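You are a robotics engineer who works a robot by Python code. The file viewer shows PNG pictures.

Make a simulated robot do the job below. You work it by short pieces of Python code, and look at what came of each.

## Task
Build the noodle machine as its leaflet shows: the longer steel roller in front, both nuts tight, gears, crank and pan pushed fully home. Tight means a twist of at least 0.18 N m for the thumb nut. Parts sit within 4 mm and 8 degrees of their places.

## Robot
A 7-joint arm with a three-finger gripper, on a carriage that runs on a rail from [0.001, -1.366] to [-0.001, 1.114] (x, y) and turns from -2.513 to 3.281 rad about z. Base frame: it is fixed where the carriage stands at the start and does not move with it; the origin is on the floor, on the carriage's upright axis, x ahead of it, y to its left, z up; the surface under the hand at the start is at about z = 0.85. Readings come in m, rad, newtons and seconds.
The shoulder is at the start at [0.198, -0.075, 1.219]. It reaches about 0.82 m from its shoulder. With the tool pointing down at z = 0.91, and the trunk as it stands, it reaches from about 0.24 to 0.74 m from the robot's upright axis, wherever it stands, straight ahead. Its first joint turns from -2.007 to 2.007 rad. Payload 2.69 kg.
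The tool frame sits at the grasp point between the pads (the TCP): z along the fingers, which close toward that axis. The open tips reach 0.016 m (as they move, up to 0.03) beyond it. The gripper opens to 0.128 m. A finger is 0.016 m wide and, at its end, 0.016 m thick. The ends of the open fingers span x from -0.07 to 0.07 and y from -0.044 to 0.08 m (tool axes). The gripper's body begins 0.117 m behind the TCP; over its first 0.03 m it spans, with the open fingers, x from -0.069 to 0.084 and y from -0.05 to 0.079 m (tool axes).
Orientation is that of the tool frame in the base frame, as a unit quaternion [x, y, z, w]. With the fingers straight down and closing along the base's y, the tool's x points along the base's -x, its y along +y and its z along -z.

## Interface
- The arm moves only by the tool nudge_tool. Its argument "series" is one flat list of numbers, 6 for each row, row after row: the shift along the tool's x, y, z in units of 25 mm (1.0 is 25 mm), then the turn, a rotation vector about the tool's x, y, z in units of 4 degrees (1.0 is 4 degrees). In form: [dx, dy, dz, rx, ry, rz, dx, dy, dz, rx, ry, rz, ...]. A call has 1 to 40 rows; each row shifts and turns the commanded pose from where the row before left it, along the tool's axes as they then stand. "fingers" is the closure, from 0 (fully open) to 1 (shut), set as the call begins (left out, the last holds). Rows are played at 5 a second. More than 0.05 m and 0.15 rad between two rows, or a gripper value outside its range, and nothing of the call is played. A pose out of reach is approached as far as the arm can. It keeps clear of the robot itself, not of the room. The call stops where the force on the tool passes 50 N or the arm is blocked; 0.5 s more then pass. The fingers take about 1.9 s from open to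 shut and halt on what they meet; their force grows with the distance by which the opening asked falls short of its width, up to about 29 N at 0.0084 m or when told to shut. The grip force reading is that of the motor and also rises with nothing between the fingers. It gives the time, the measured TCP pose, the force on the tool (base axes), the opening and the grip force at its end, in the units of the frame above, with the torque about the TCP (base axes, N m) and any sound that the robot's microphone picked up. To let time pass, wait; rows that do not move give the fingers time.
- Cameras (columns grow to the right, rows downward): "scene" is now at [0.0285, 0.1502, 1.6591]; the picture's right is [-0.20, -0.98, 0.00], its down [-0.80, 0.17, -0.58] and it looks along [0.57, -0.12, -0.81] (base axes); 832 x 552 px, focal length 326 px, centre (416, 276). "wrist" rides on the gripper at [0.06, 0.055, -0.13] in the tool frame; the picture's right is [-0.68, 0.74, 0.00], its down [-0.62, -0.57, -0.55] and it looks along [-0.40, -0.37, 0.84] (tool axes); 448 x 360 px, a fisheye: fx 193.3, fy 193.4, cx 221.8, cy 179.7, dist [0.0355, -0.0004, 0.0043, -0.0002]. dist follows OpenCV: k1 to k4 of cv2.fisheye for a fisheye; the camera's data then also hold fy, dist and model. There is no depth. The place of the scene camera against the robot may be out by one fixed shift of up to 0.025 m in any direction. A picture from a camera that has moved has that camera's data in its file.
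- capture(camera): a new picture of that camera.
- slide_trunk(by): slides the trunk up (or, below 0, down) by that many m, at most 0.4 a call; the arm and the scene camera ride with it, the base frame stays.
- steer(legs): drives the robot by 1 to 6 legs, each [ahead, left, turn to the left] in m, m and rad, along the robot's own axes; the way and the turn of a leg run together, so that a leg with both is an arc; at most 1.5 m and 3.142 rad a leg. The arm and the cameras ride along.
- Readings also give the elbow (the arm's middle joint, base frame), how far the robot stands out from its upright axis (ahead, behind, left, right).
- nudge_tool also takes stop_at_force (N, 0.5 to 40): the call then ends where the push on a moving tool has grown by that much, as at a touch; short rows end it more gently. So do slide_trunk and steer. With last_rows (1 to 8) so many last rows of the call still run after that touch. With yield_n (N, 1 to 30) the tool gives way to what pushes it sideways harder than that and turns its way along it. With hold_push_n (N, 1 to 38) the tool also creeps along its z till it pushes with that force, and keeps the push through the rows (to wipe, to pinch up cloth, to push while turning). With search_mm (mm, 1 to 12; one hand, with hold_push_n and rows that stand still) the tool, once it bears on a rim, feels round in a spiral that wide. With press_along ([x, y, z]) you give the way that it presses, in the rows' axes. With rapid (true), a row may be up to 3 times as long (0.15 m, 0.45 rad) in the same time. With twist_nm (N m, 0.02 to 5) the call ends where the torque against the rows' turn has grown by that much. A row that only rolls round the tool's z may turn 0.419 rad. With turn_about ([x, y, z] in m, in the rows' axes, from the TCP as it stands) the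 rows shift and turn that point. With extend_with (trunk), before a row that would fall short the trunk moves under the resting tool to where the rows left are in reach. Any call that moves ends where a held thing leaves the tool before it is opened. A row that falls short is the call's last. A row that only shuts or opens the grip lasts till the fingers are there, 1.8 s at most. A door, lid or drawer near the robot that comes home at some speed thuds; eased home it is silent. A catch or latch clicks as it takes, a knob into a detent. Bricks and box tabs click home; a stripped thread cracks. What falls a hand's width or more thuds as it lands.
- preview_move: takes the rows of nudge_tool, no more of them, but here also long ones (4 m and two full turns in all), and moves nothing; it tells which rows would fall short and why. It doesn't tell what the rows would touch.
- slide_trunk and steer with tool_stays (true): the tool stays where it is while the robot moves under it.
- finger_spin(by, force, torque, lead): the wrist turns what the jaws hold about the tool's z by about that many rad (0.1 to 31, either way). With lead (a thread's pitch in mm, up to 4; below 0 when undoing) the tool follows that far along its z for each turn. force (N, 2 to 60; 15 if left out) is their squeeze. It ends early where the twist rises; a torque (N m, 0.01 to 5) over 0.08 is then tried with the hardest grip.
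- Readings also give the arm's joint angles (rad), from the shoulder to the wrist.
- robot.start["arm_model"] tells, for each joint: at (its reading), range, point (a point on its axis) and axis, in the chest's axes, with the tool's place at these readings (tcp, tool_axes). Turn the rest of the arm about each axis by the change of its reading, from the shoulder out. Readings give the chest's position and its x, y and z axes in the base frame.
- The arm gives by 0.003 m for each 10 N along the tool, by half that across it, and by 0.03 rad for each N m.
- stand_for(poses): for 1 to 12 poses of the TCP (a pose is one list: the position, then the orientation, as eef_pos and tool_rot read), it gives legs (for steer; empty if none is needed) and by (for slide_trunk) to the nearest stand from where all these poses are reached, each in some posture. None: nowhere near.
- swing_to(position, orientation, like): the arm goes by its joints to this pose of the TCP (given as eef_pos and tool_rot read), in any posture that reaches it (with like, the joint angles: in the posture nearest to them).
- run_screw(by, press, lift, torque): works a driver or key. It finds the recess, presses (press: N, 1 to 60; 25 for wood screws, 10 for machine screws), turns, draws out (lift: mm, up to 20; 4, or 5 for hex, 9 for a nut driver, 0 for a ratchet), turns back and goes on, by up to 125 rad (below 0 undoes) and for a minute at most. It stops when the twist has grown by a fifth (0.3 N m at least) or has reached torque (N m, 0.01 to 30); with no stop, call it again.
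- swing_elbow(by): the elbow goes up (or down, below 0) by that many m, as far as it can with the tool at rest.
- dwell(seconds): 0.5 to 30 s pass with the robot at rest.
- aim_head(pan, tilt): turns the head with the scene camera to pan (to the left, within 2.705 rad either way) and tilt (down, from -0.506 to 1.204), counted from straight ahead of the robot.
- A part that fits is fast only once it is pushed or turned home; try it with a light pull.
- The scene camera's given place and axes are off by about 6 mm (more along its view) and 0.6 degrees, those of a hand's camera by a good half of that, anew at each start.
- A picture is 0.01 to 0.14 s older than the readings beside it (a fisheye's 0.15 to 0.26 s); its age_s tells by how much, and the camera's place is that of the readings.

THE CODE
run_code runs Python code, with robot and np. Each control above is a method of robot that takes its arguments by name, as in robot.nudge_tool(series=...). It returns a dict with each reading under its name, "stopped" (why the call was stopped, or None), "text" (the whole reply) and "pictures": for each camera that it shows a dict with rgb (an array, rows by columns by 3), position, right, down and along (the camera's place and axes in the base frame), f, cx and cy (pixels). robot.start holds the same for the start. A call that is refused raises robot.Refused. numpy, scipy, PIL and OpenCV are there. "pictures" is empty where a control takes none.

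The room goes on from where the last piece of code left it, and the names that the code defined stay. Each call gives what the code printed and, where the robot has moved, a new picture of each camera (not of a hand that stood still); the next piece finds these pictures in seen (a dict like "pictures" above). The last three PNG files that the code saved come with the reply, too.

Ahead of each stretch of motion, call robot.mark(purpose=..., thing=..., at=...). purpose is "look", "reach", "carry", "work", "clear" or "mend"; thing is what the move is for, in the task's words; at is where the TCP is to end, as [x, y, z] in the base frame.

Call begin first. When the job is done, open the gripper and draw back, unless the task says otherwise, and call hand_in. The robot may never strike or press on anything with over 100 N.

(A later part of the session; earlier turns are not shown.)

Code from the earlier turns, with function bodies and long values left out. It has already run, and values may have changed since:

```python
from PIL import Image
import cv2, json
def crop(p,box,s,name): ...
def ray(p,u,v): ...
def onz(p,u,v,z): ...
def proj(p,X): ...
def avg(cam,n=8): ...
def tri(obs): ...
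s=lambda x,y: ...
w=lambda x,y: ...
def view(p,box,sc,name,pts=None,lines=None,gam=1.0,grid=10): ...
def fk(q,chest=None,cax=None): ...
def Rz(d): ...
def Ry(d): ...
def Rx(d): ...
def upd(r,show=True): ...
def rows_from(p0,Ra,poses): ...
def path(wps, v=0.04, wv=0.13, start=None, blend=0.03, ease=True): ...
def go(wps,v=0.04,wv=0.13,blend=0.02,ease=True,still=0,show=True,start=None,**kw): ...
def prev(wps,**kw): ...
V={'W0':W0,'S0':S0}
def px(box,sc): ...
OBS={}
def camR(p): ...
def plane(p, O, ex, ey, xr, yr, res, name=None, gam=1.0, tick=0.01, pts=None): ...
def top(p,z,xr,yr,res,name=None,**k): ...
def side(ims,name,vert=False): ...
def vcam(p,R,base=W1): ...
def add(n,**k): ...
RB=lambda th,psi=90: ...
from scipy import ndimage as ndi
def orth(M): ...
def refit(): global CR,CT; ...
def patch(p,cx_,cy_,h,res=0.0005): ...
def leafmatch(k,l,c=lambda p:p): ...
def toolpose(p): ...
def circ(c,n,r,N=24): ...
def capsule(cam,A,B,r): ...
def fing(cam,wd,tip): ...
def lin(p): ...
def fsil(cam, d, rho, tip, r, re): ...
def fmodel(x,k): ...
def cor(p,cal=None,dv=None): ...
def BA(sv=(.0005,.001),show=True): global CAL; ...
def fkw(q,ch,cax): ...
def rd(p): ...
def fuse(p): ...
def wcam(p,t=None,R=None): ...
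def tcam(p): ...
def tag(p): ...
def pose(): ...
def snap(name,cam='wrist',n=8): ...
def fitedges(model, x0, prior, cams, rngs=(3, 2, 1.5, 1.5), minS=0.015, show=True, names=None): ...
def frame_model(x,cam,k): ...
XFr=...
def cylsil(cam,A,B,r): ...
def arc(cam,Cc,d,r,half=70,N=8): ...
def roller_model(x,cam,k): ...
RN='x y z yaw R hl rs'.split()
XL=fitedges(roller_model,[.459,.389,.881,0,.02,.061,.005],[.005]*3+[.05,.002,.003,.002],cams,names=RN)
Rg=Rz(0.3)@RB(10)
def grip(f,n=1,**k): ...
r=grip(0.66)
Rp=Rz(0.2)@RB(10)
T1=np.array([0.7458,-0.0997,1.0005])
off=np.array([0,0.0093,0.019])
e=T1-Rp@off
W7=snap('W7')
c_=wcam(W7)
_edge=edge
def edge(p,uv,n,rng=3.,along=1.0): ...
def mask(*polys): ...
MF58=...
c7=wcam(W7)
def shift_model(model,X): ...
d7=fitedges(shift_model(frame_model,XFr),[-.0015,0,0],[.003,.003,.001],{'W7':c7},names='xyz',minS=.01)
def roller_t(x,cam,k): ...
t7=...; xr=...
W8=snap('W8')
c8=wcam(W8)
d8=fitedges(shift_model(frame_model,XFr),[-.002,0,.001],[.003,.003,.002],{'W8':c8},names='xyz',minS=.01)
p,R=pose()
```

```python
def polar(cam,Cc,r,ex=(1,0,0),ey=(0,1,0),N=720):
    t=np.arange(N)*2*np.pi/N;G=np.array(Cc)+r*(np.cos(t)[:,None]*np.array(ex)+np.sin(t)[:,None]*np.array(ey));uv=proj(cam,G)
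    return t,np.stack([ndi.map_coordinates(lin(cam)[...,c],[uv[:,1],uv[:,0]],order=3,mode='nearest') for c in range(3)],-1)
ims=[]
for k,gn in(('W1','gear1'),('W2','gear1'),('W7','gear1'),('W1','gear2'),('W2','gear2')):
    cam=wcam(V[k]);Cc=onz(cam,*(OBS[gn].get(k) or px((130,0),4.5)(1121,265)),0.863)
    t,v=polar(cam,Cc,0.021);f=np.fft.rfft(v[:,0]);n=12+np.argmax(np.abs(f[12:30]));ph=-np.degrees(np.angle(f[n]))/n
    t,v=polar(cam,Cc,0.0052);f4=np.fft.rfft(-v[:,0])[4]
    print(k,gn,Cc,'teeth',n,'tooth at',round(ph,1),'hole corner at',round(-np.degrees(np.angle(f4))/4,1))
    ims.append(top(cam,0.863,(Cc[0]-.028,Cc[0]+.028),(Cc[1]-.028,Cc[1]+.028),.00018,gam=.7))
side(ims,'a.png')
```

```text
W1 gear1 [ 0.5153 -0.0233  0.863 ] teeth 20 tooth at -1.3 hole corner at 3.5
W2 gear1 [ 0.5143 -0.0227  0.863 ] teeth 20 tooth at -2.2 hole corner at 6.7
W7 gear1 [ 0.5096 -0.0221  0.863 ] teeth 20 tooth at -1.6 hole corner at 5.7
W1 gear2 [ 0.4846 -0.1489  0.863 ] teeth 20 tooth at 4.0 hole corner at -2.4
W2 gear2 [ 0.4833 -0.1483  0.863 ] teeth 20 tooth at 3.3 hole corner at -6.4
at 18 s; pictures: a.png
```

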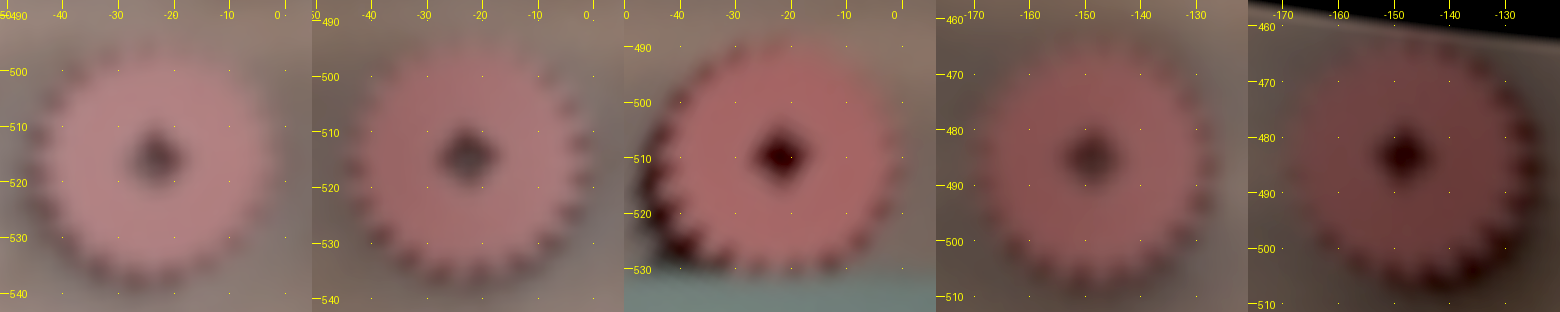

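```python
p,R=pose()
robot.mark(purpose='clear',thing='shorter steel roller',at=list(p-R[:,2]*0.05))
grip(0.48)
W9=snap('W9');t9=tcam(W9);t9['mask']=mask(MF58[2])
xr9=fitedges(roller_t,xr+[0,0,.004,0,0,0,0],[.002,.002,.004,.02,.03,.0002,.0003],{'W9':t9},names='x y z ay az R hl'.split(),minS=.008)
p,R=pose();print('roller centre',p+R@xr9[:3])
view(t9,(110,40,310,230),5,'a.png',lines=roller_t(xr9,t9,0),gam=.7)
Rg=RB(0);g=XL[:3]-Rg@np.array([0,0.010,0.020])
robot.mark(purpose='reach',thing='longer steel roller',at=list(g))
go([(p-R[:,2]*0.07,R),((0.62,0.02,1.11),RB(6)),(g+[0,0,0.11],Rg),(g+[0,0,0.05],Rg)],fingers=0.45)
W10=snap('W10');S10=snap('S10','scene');c_=wcam(W10);c_['mask']=mask(MF58[2])
XL2=fitedges(roller_model,XL,[.005,.005,.001,.05,.0001,.0001,.0001],{'W10':c_},names=RN)
view(c_,(80,20,380,260),4,'b.png',lines=roller_model(XL2,c_,0),gam=.8)
view(S10,(410,160,530,280),8,'c.png',gam=.7)
```

```text
t 19.7 pos [0.7504, -0.098, 1.0264] F [-1.0, 0.0, 0.0] T [0.04, -0.02, -0.05] w 0.0664 ff 0.1 stopped: None
  q [0.387, -0.309, 1.066, 0.843, -0.332, 1.253, -2.004] chest [0.0004, -0.0002, 1.2377]
  >> mean force: [-0.36, 0.02, -0.56]
  >> joints allow a turn about the tool's z of: [5.236, -0.873]
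x=1.4(0.3) y=10.5(0.3) z=22.7(1.0) ay=6.0(7.0) az=-12.9(15.1) R=19.9(0.2) hl=60.2(0.3) med 0.08
roller centre [ 0.7443 -0.0999  1.0017]
t 24.2 pos [0.4702, 0.3909, 0.9545] F [0.8, -0.3, 0.1] T [0.0, -0.02, 0.0] w 0.0701 ff 0.0 stopped: None
  q [-0.124, -0.846, 0.972, 1.37, -0.246, 0.932, -0.845] chest [0.0004, -0.0001, 1.2379]
  >> joints allow a turn about the tool's z of: [3.84, -2.094]
  err mm [-0.1703  1.8498  2.3842] deg [-0.0099  0.015  -0.1898]
x=459.1(0.3) y=388.9(0.2) z=881.3(0.8) yaw=-11.0(3.5) R=19.7(0.1) hl=59.9(0.1) rs=0.3(0.2) med 0.19
at 24 s; pictures: scene, wrist, a.png, b.png, c.png
```

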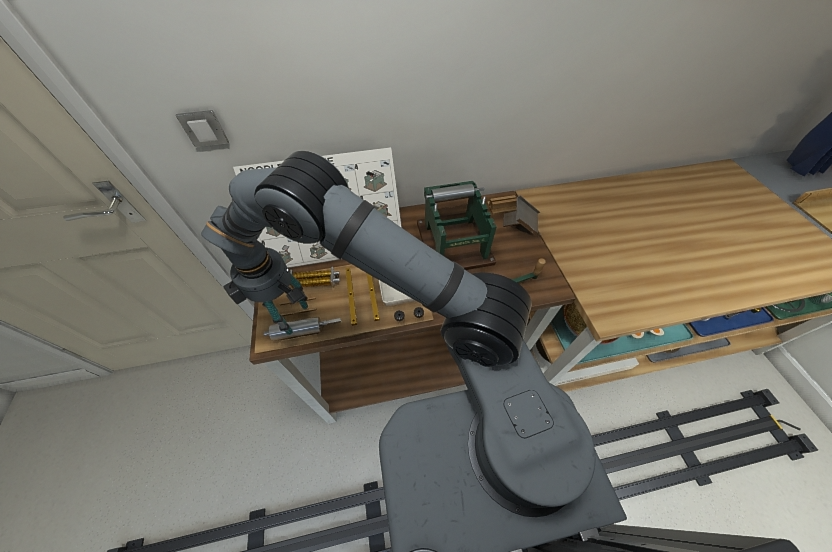

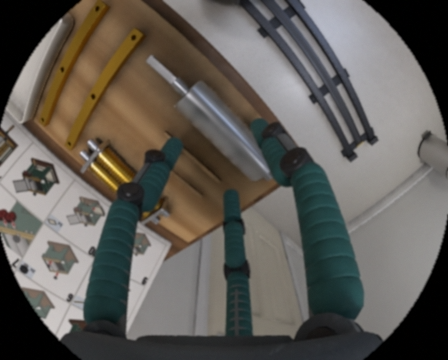

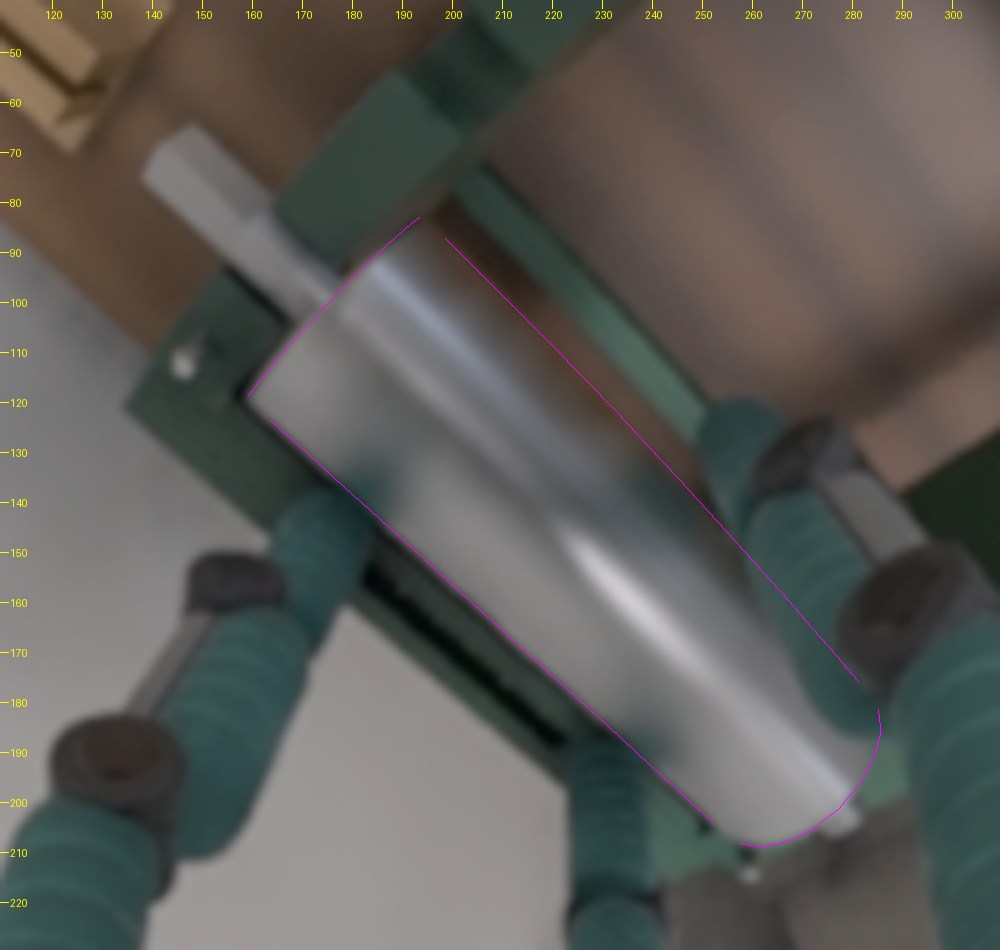

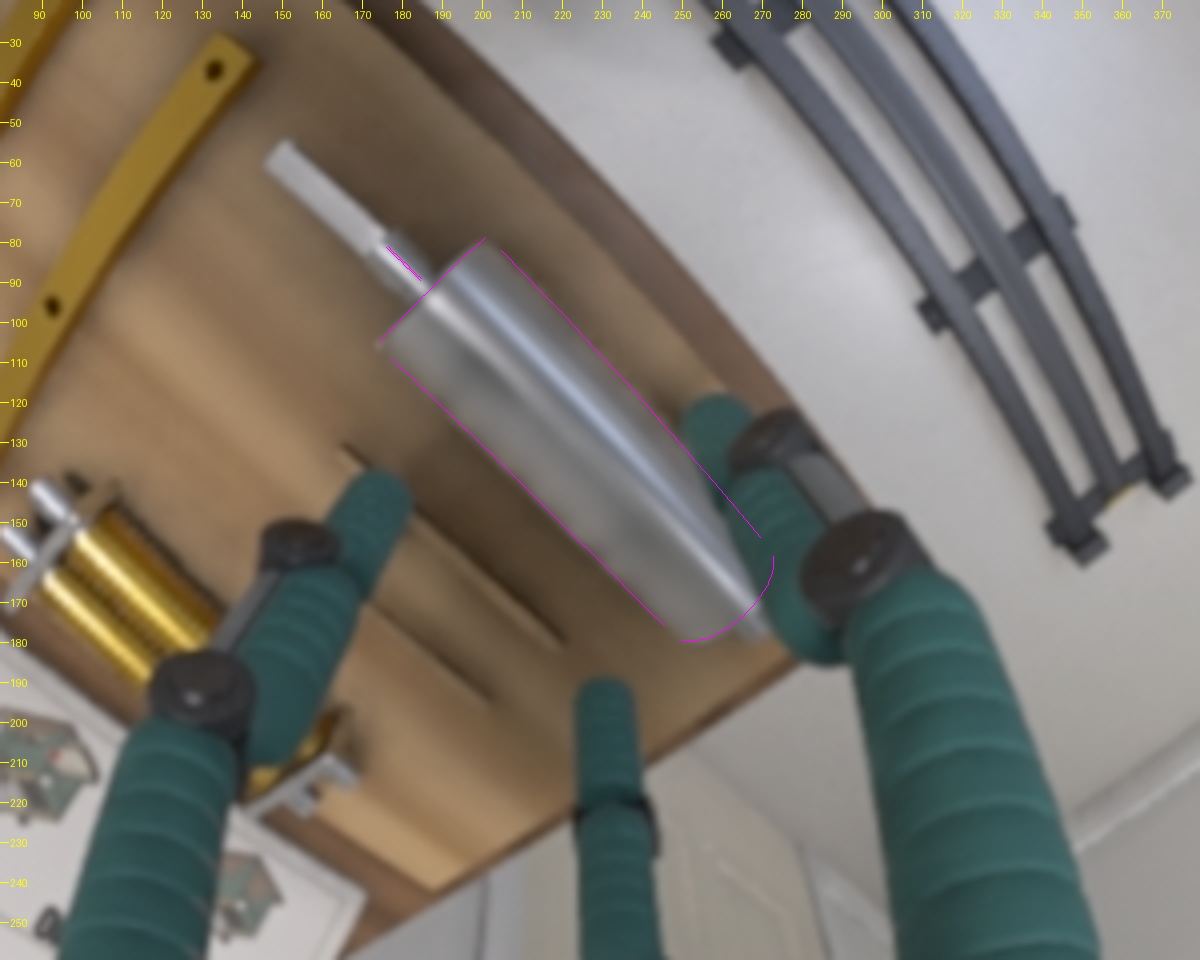

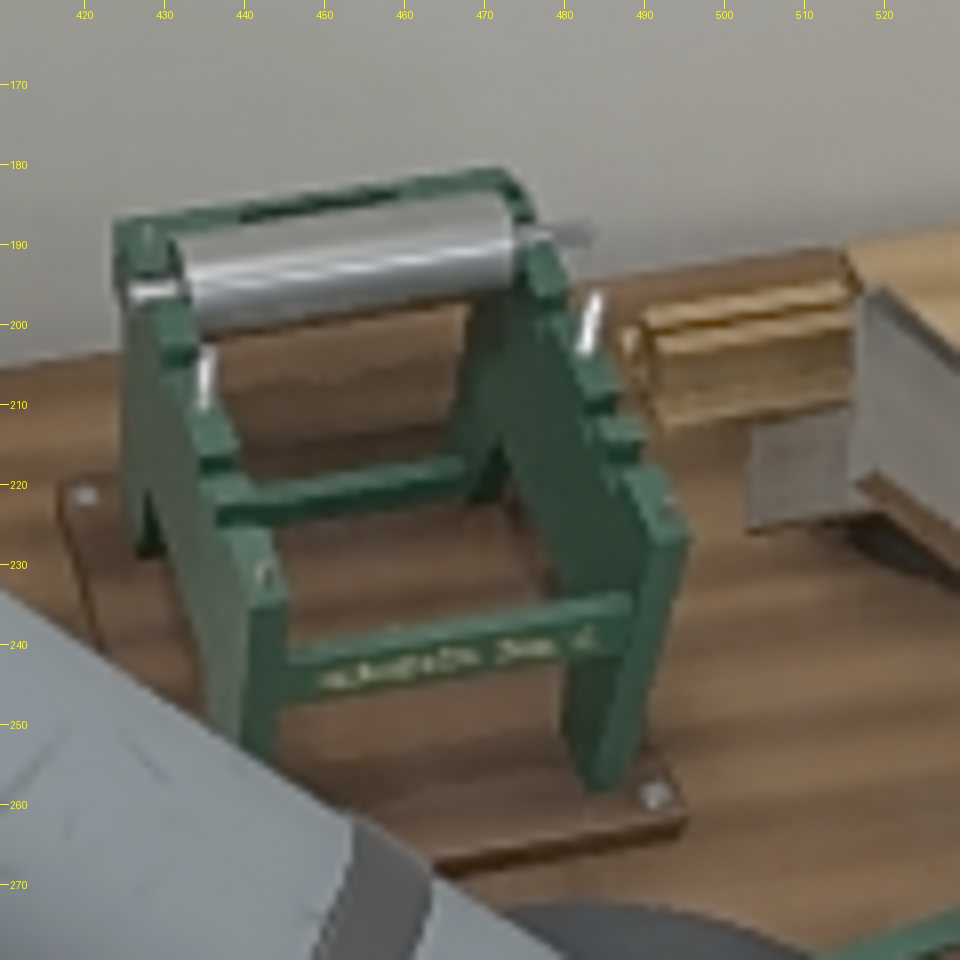

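```python
Rg=Rz(-0.3)@RB(0);g=np.array([.4594,.3888,.8813])-Rg@np.array([0,0.010,0.020])
Rp=Rz(0.1)@RB(45); T2=np.array([0.7035,-0.1003,1.0017]); off=np.array([0,0.010,0.020]);e=T2-Rp@off
prev([(g,Rg),(g+[0,0,.07],Rg),((0.56,0.14,1.09),RB(25)),((0.66,-0.08,1.11),Rp),(e+[0,0,.03],Rp),(e,Rp)])
go([(g,Rg)],v=0.015)
r=grip(0.66)
assert 0.05<r['gripper_width']<0.064
robot.mark(purpose='carry',thing='longer steel roller',at=list(e))
p,R=pose()
go([(p+[0,0,0.07],Rg),((0.56,0.14,1.09),RB(25)),((0.66,-0.08,1.11),Rp),(e+[0,0,0.07],Rp),(e+[0,0,0.033],Rp)],v=0.035)
W11=snap('W11');S11=snap('S11','scene');c_=wcam(W11)
view(c_,(60,0,440,280),3.5,'a.png',lines=frame_model(XFr,c_,0),gam=.7)
view(S11,(400,120,540,280),7,'b.png',gam=.7)
```

```text
every row is in reach
t 25.8 pos [0.4684, 0.3873, 0.899] F [-0.5, 0.3, -0.4] T [-0.03, -0.02, 0.01] w 0.0701 ff 0.1 stopped: None
  q [-0.119, -0.852, 1.101, 1.353, -0.206, 0.799, -0.808] chest [0.0006, -0.0002, 1.2379]
  >> joints allow a turn about the tool's z of: [3.84, -2.094]
  err mm [-0.4133 -1.4982 -2.3473] deg [0.0836 0.0613 0.0955]
t 26.5 pos [0.4695, 0.3877, 0.8979] F [2.3, -2.0, -1.1] T [-0.01, -0.01, 0.06] w 0.0575 ff 28.7 stopped: None
  q [-0.119, -0.85, 1.101, 1.351, -0.208, 0.799, -0.81] chest [0.0007, -0.0004, 1.2379]
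  >> mean force: [1.08, -0.62, 0.06]
  >> joints allow a turn about the tool's z of: [3.84, -2.094]
t 32.1 pos [0.6944, -0.1007, 1.0545] F [0.8, 0.2, -6.2] T [-0.02, 0.03, -0.02] w 0.0575 ff 28.6 stopped: None
  q [1.485, -1.618, 0.857, 1.52, -1.738, 0.108, 0.206] chest [0.0, 0.0003, 1.2382]
  >> joints allow a turn about the tool's z of: [3.142, -4.189]
  err mm [-2.1293  0.3628 -0.5293] deg [-0.0474  0.2619 -0.0395]
at 32 s; pictures: scene, wrist, a.png, b.png
```

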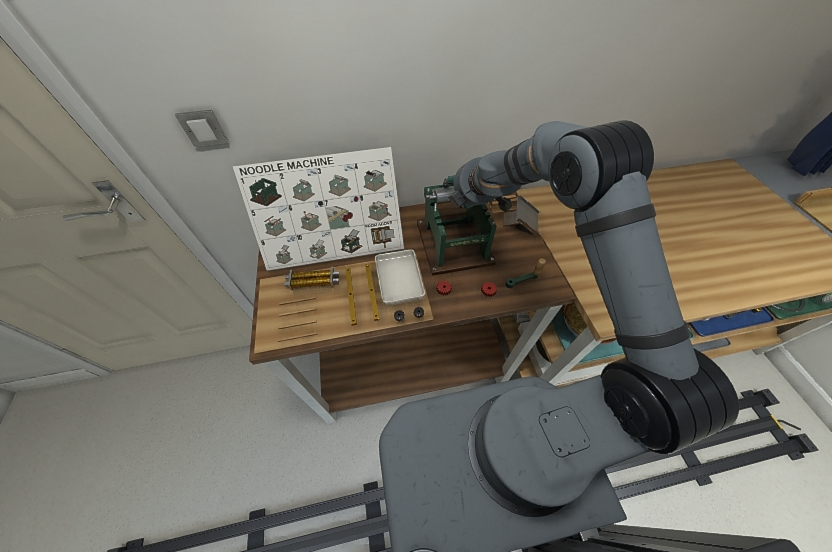

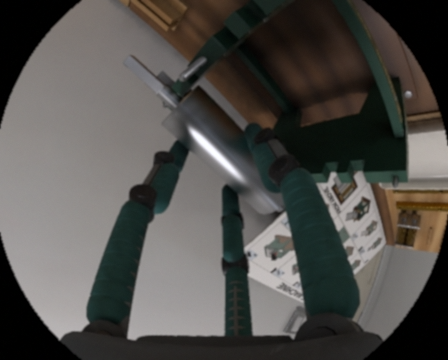

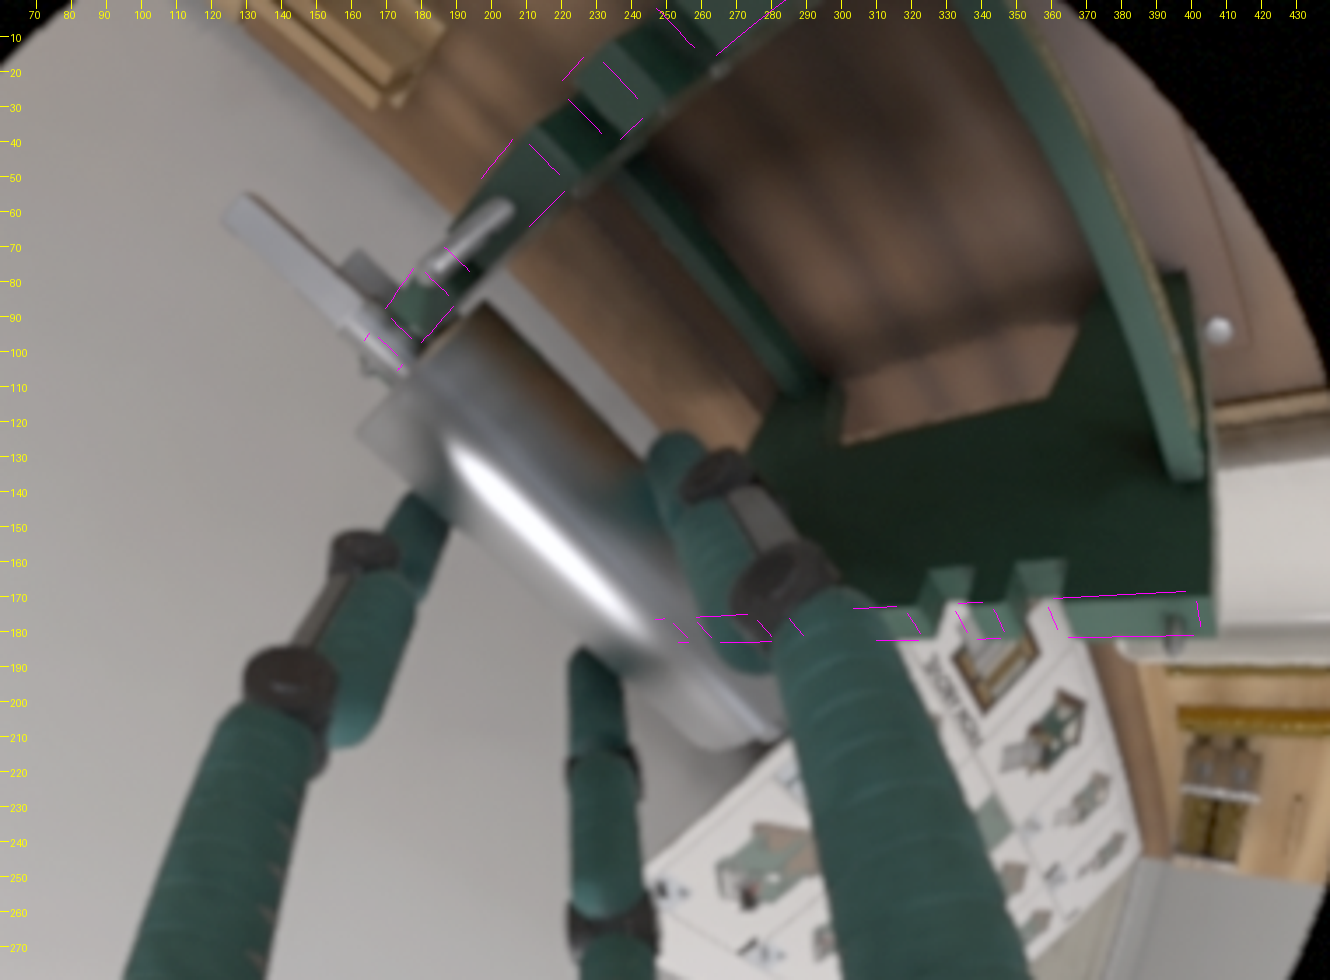

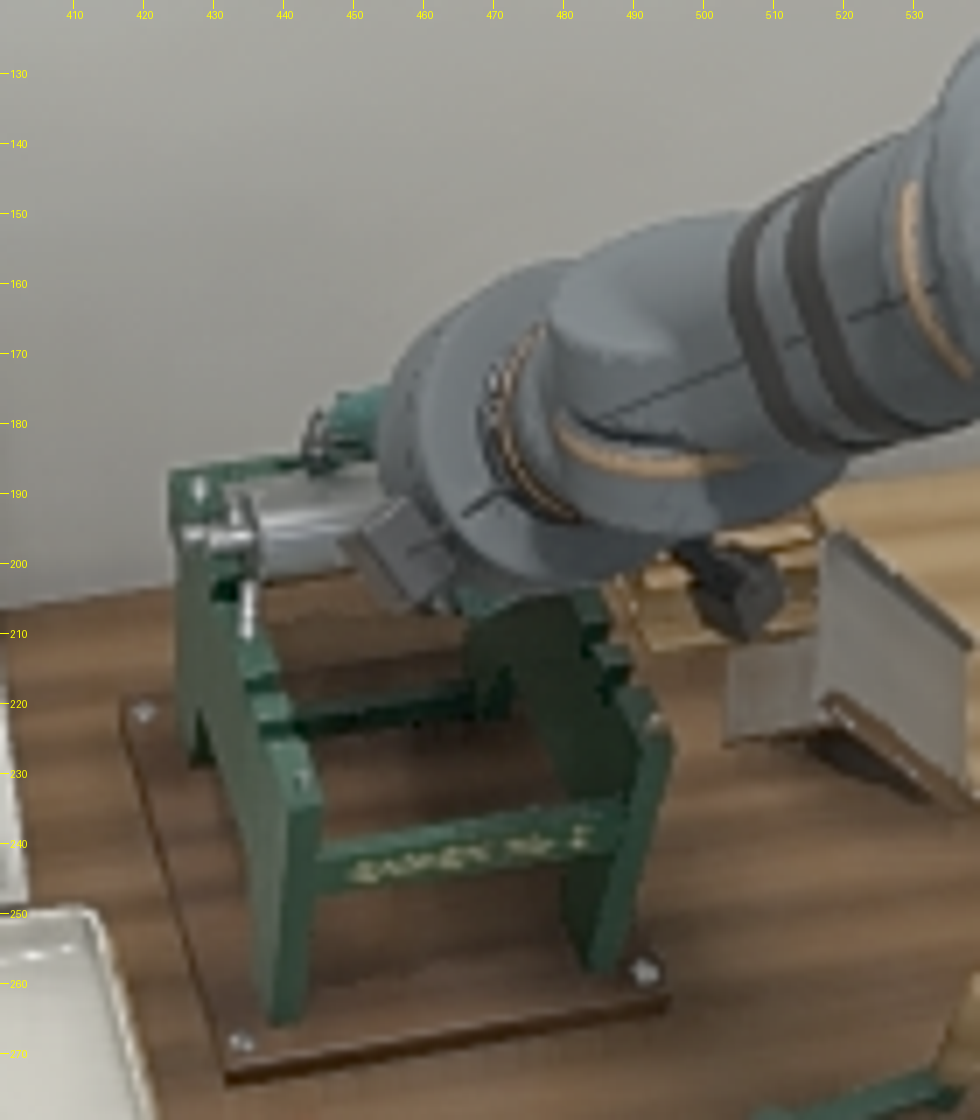

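```python
c11=wcam(W11);c11['mask']=mask(*MF58,[(118,60),(130,50),(172,85),(185,95),(198,84),(295,190),(265,220),(150,120),(160,103)])
d11=fitedges(shift_model(frame_model,XFr),[-.003,0,0],[.003,.003,.003],{'W11':c11},names='xyz',minS=.01,rngs=(4,3,2,1.5,1.5))
t11=tcam(W11);t11['mask']=mask(MF58[2])
xr=fitedges(roller_t,[-.001,.0105,.018,0,0,.02,.06],[.002,.0005,.002,.01,.02,.0002,.0003],{'W11':t11},names='x y z ay az R hl'.split(),minS=.008)
view(t11,(110,40,310,230),5,'a.png',lines=roller_t(xr,t11,0),gam=.8)
view(c11,(130,0,420,200),4.5,'b.png',lines=shift_model(frame_model,XFr)(d11,c11,0),gam=.6)
p,R=pose();print('roller centre',p+R@xr[:3],'axis',R@[-1,xr[3],xr[4]],'target',np.array([.7047,-.0999,1.0003])+d11)
```

```text
x=-4.0(0.1) y=0.8(0.1) z=0.2(0.1) med 0.06
x=-1.4(0.3) y=11.6(0.3) z=17.3(1.1) ay=-2.1(5.8) az=0.8(12.3) R=20.4(0.2) hl=60.0(0.3) med 0.1
roller centre [ 0.6983 -0.0986  1.0349] axis [0.001  1.     0.0001] target [ 0.7007 -0.0991  1.0005]
at 32 s; pictures: a.png, b.png
```

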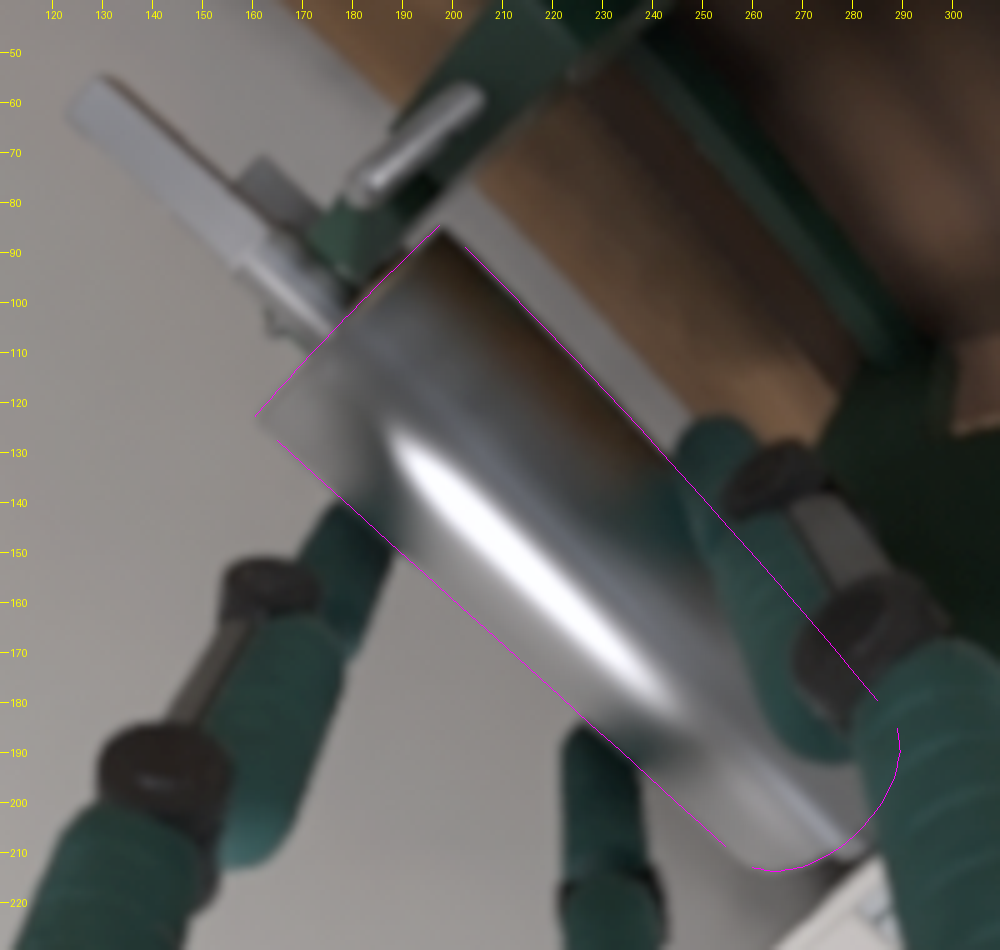

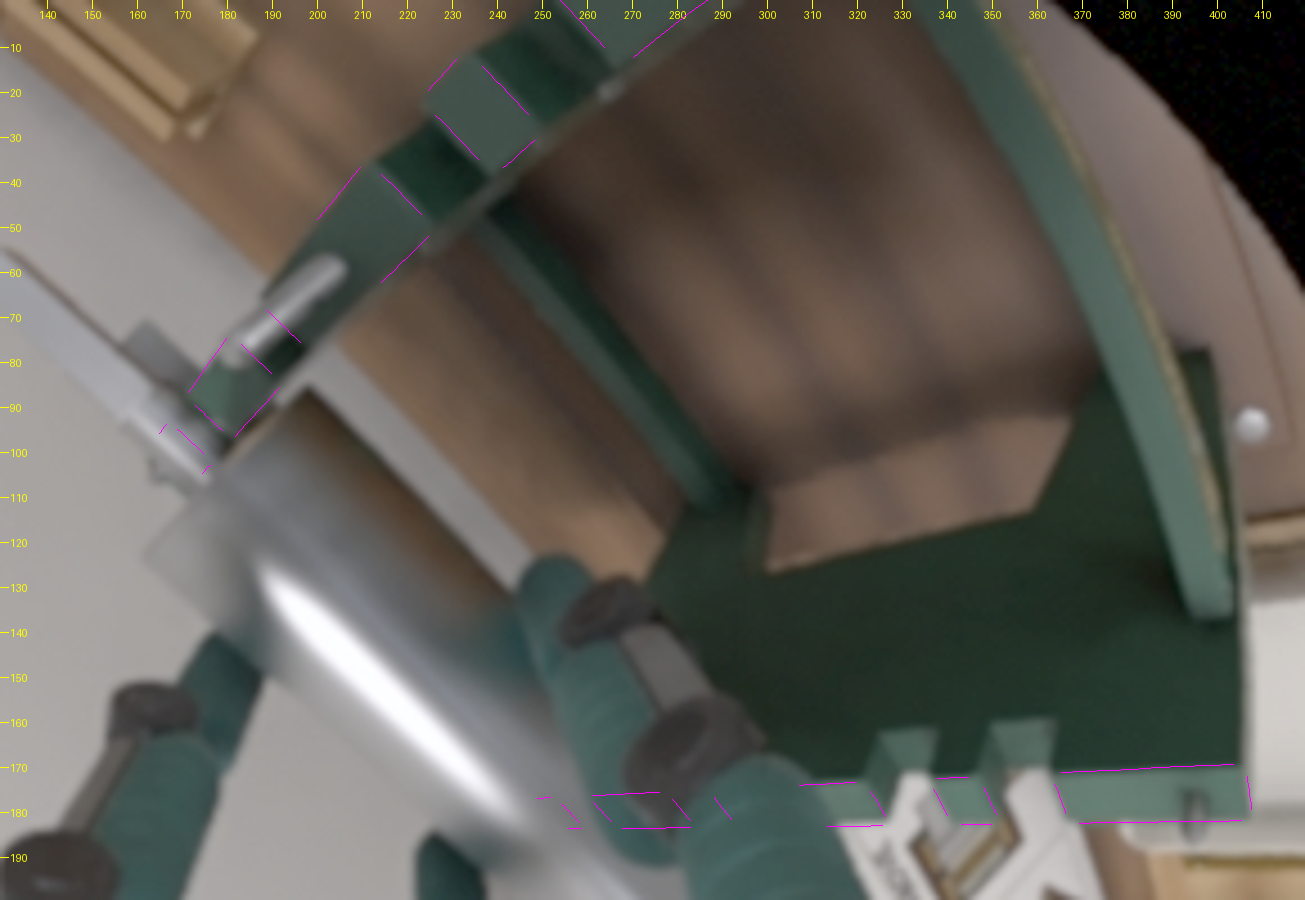

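```python
p,R=pose()
go([(p+[.0016,-.0005,-.008],R),(p+[.0016,-.0005,-.036],R)],v=0.004,blend=.002,ease=False,stop_at_force=3)
print('moved',(pose()[0]-p)*1e3)
W12=snap('W12');c_=wcam(W12);c_['mask']=c11['mask']
d_=fitedges(shift_model(frame_model,XFr),d11,[.003,.003,.003],{'W12':c_},names='xyz',minS=.01)
p,R=pose();print('roller centre',p+R@xr[:3],'target',np.array([.7047,-.0999,1.0003])+d_)
view(c_,(110,0,440,250),4,'a.png',lines=shift_model(frame_model,XFr)(d_,c_,0),gam=.6)
```

```text
t 34.5 pos [0.6966, -0.1012, 1.0307] F [-2.6, 0.6, -3.6] T [-0.02, 0.08, -0.03] w 0.0575 ff 28.7 stopped: stopped in row 9: the force on the tool changed by as much as was asked; the commanded pose now lies on the row's line, as far along as the tool got
  q [1.562, -1.688, 0.958, 1.421, -1.754, 0.103, 0.22] chest [-0.0004, 0.0005, 1.2382]
  >> joints allow a turn about the tool's z of: [2.967, -4.189]
  >> stopped in row 9: the force on the tool changed by as much as was asked; the commanded pose now lies on the row's line, as far along as the tool got
  err mm [ 0.5228 -0.878  11.3361] deg [-0.0374  0.0005 -0.0096]
moved [  2.1228  -1.378  -24.6639]
x=-4.0(0.1) y=0.5(0.1) z=0.7(0.1) med 0.0
roller centre [ 0.7004 -0.1     1.0103] target [ 0.7007 -0.0994  1.001 ]
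at 34 s; pictures: scene, wrist, a.png
```

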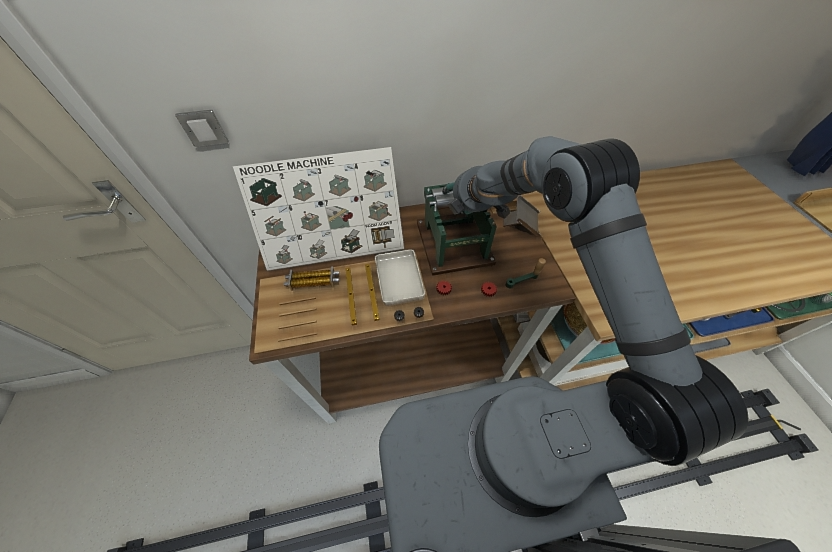

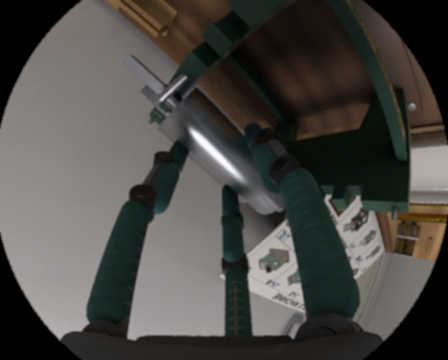

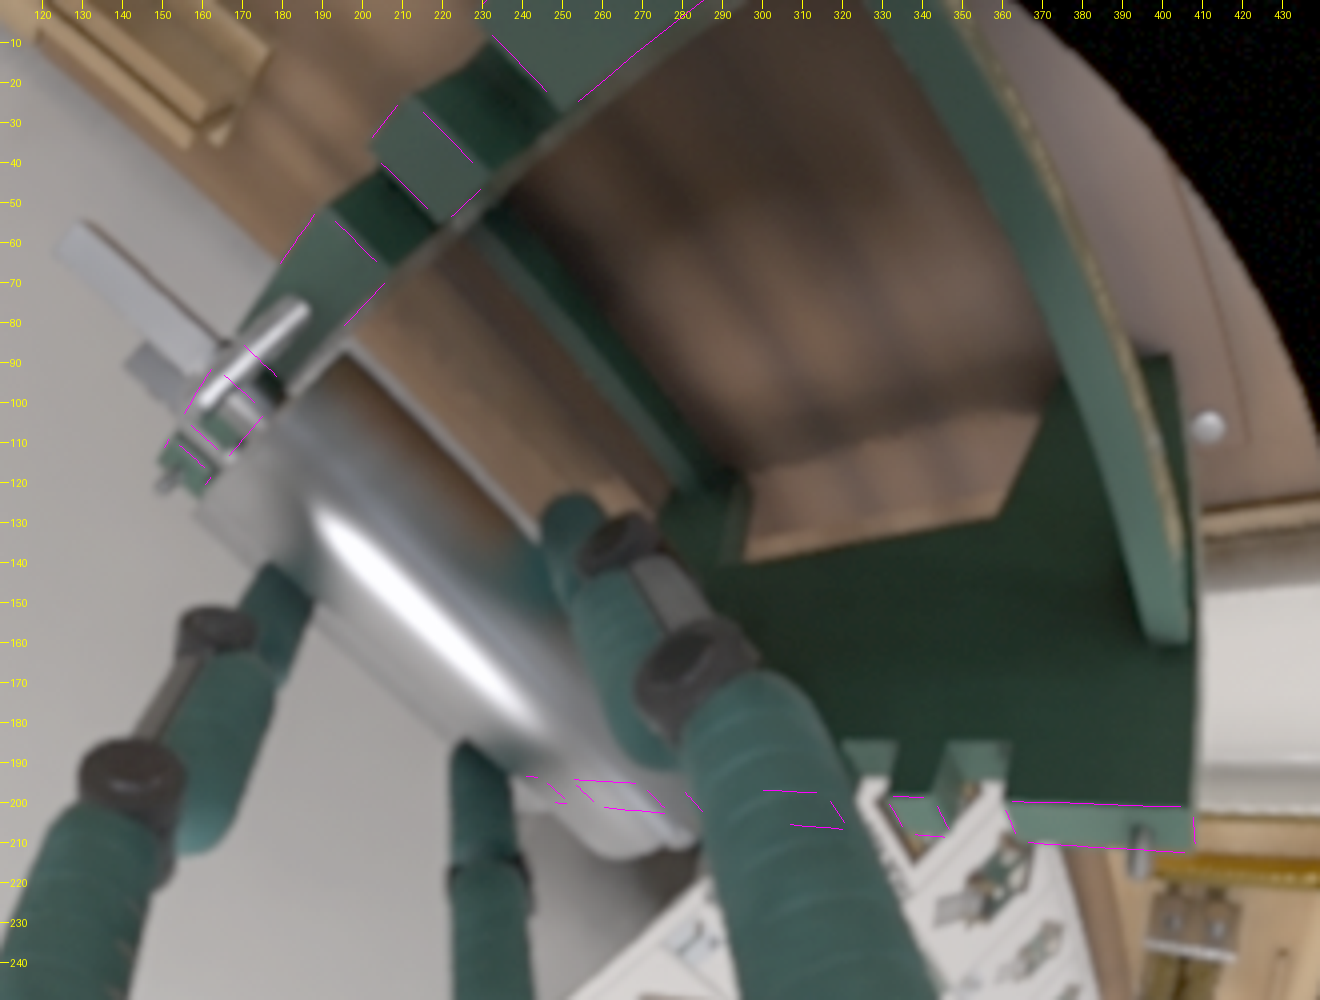

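```python
p,R=pose()
go([(p+[-.0018,0,-.001],R),(p+[-.0018,0,-.011],R)],v=0.002,blend=.0005,ease=False,stop_at_force=5)
print('moved',(pose()[0]-p)*1e3)
W13=snap('W13');c_=wcam(W13);c_['mask']=c11['mask']
d_=fitedges(shift_model(frame_model,XFr),d11,[.003,.003,.003],{'W13':c_},names='xyz',minS=.01)
p,R=pose();print('roller centre',p+R@xr[:3],'target',np.array([.7047,-.0999,1.0003])+d_)
view(c_,(110,0,440,250),4,'a.png',lines=shift_model(frame_model,XFr)(d_,c_,0),gam=.6)
```

```text
t 36.1 pos [0.6953, -0.1018, 1.021] F [0.8, -0.8, -2.1] T [0.05, -0.01, -0.01] w 0.0575 ff 28.5 stopped: None
  q [1.613, -1.737, 0.998, 1.377, -1.765, 0.103, 0.23] chest [0.0002, 0.0008, 1.2375]
  >> joints allow a turn about the tool's z of: [2.793, -4.189]
  err mm [ 0.8567 -0.0514  1.8751] deg [ 0.0466 -0.2906 -0.0153]
moved [-0.9433 -0.0514 -9.1249]
x=-3.5(0.2) y=0.4(0.1) z=0.7(0.1) med 0.0
roller centre [ 0.6996 -0.1     1.0012] target [ 0.7012 -0.0995  1.001 ]
at 36 s; pictures: scene, wrist, a.png
```

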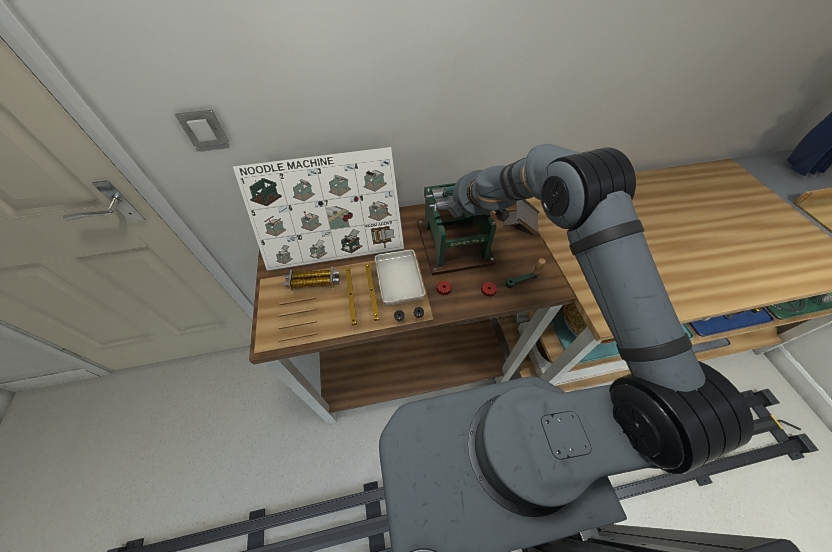

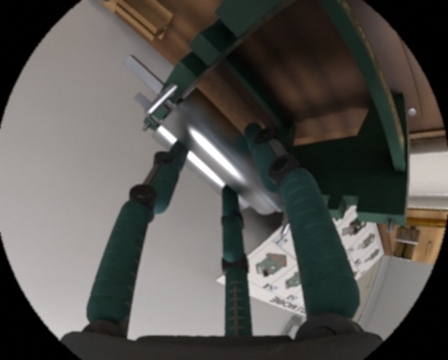

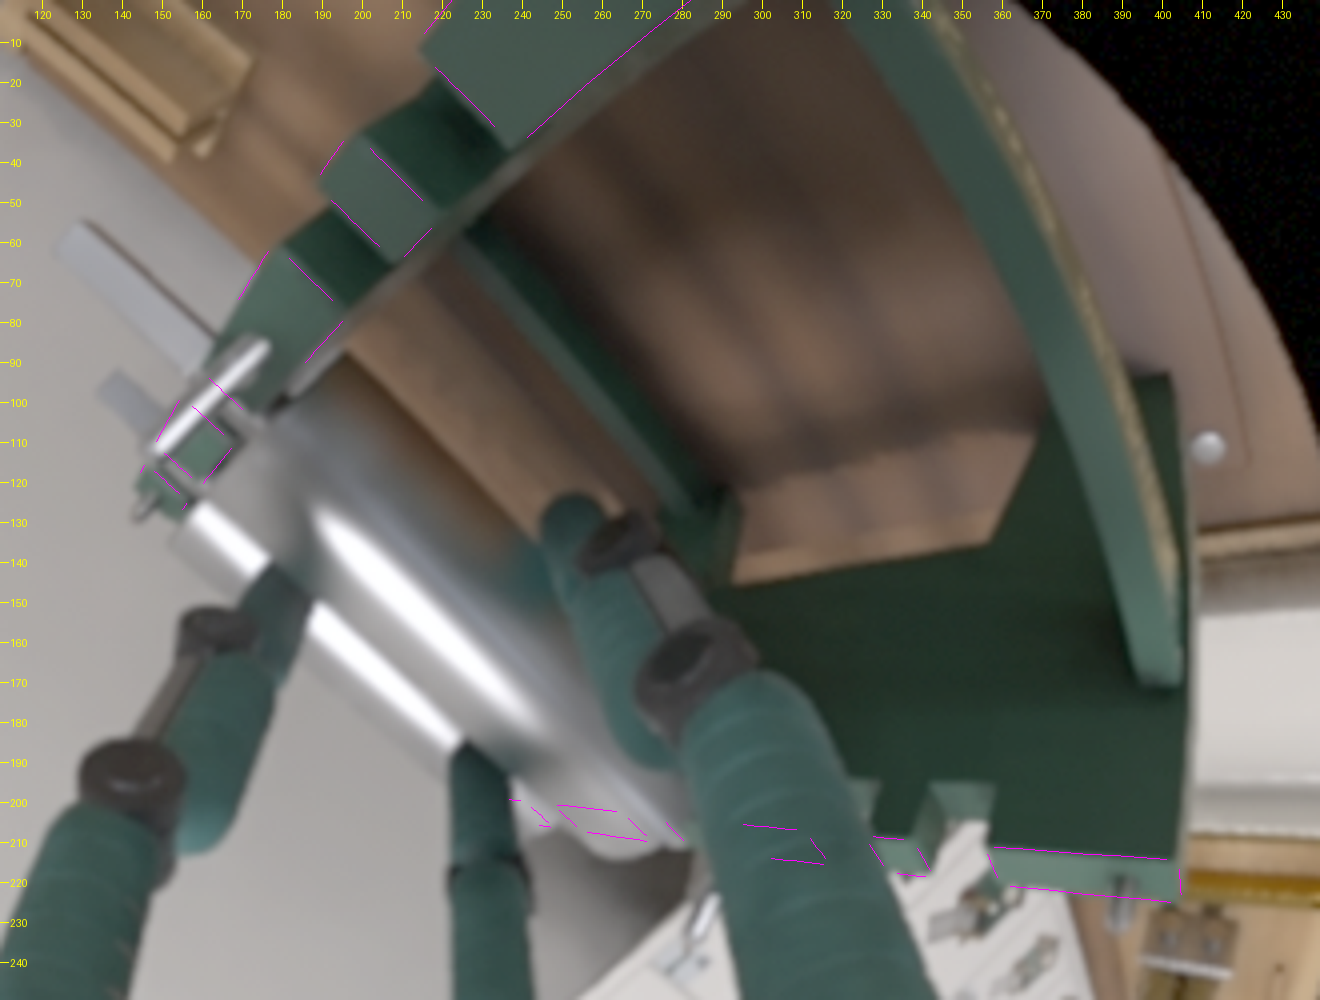

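```python
cs={k:wcam(V[k]) for k in('W2','W3','W4','W5','W10','W13')}
ims=[top(cs[k],0.876,(0.56,0.67),(0.255,0.435),0.00025,gam=.7) for k in('W3','W4','W5','W10')]
side(ims[:2],'t1.jpg');side(ims[2:],'t2.jpg');side([Image.open('t1.jpg'),Image.open('t2.jpg')],'a.png',True)
view(W11,(385,195,440,260),14,'b.png',gam=.7)
```

```text
at 36 s; pictures: a.png, b.png
```

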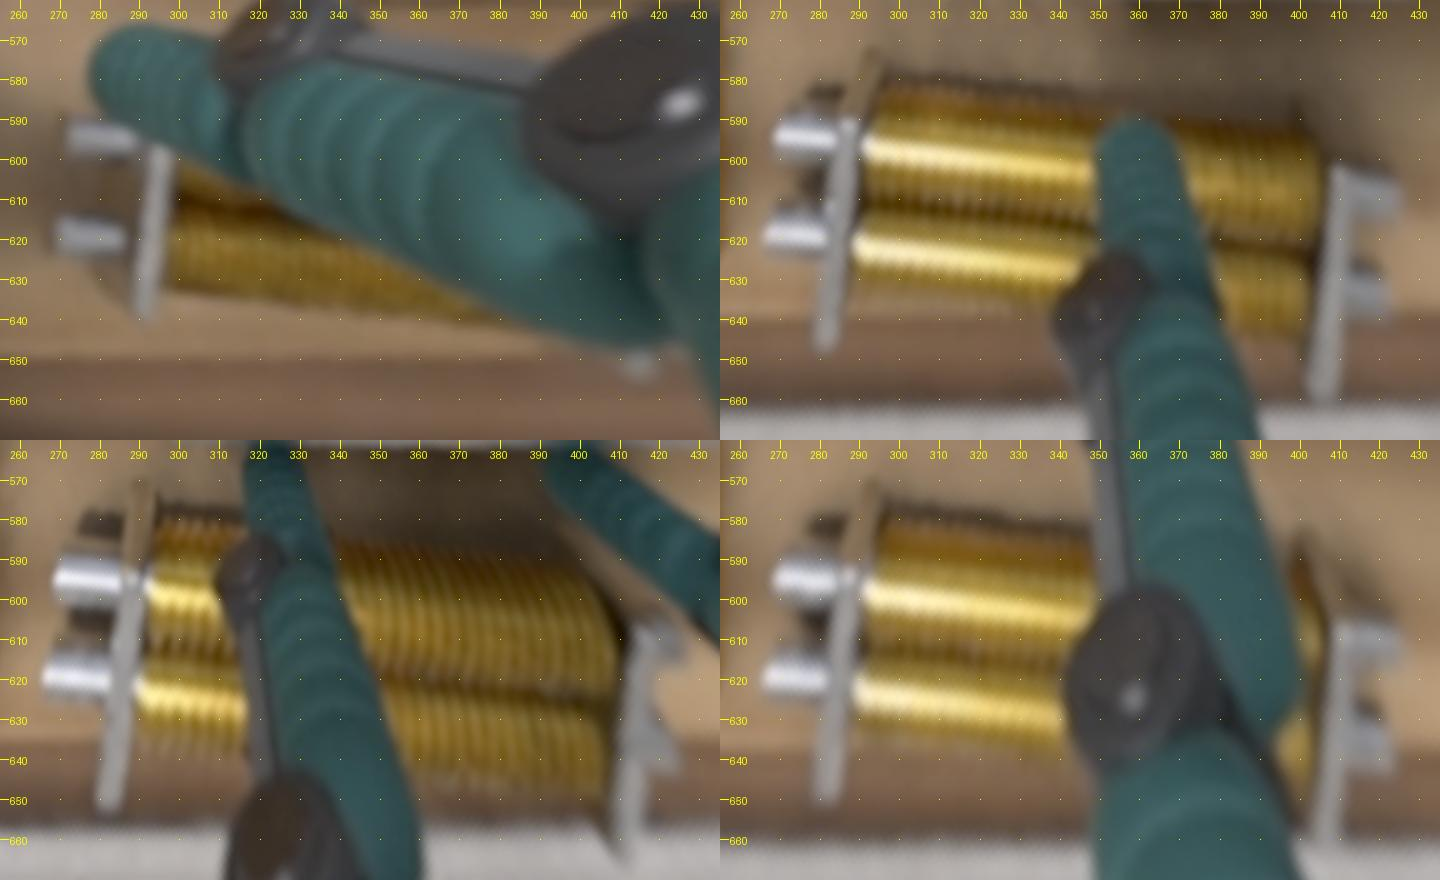

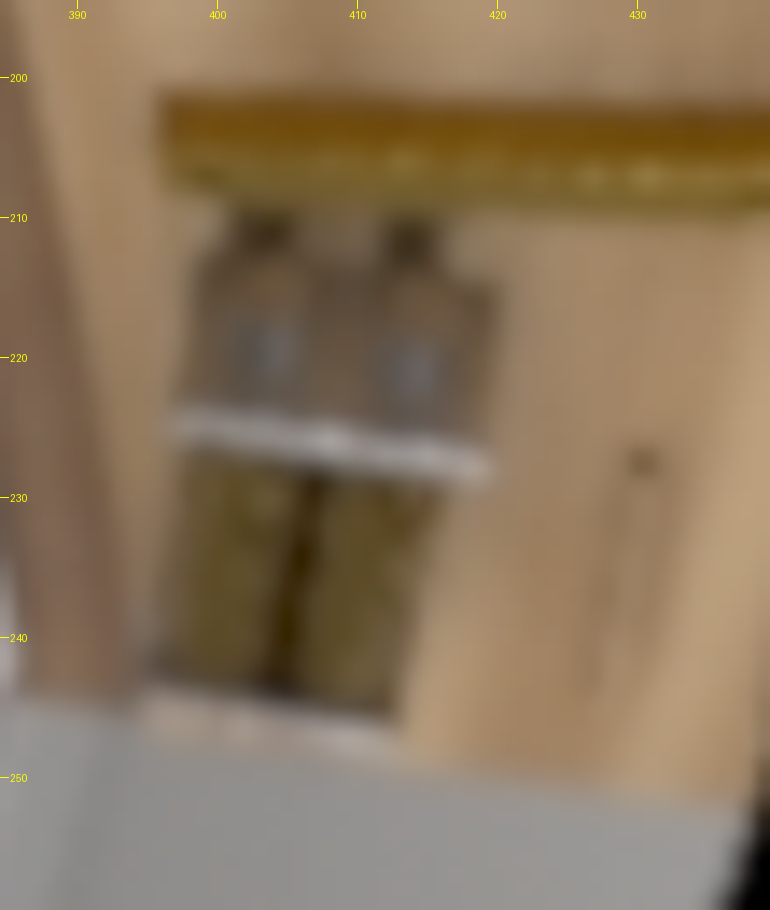

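```python
def cutter_local(x):
    hl,th,hw,hz=x;L=[]
    for sg in(1,-1):
        for h in(hl,hl-th): L.append(np.linspace((-hw+.002,sg*h,hz),(hw-.002,sg*h,hz),9))
        for s_ in(1,-1): L.append(np.linspace((s_*hw,sg*(hl-.001),hz),(s_*hw,sg*(hl-th+.001),hz),4))
    return L
def cutter_model(x,cam,k): return [l@Rz(np.degrees(x[3])).T+x[:3] for l in cutter_local(x[4:8])]
cs['W3']['mask']=mask([(280,95),(280,120),(340,170),(340,360),(448,360),(400,120),(320,95)])
for k in('W4','W5','W10'): cs[k]['mask']=mask([(170,132),(140,148),(110,185),(75,360),(130,360),(160,215),(186,145)],[(218,185),(218,360),(256,360),(245,185)])
CN='x y z yaw hl th hw hz'.split()
XC=fitedges(cutter_model,[.6135,.345,.876,-.10,.060,.005,.027,.014],[.003,.003,.003,.03,.002,.001,.002,.00001],{k:cs[k] for k in('W3','W4','W5','W10')},names=CN)
view(cs['W5'],(90,100,240,245),6,'a.png',lines=cutter_model(XC,0,0),gam=.7)
```

```text
x=613.0(0.3) y=345.2(0.1) z=876.2(0.3) yaw=-106.8(2.8) hl=60.8(0.2) th=5.8(0.2) hw=26.8(0.1) hz=14.0(0.0) med 0.15
at 36 s; pictures: a.png
```

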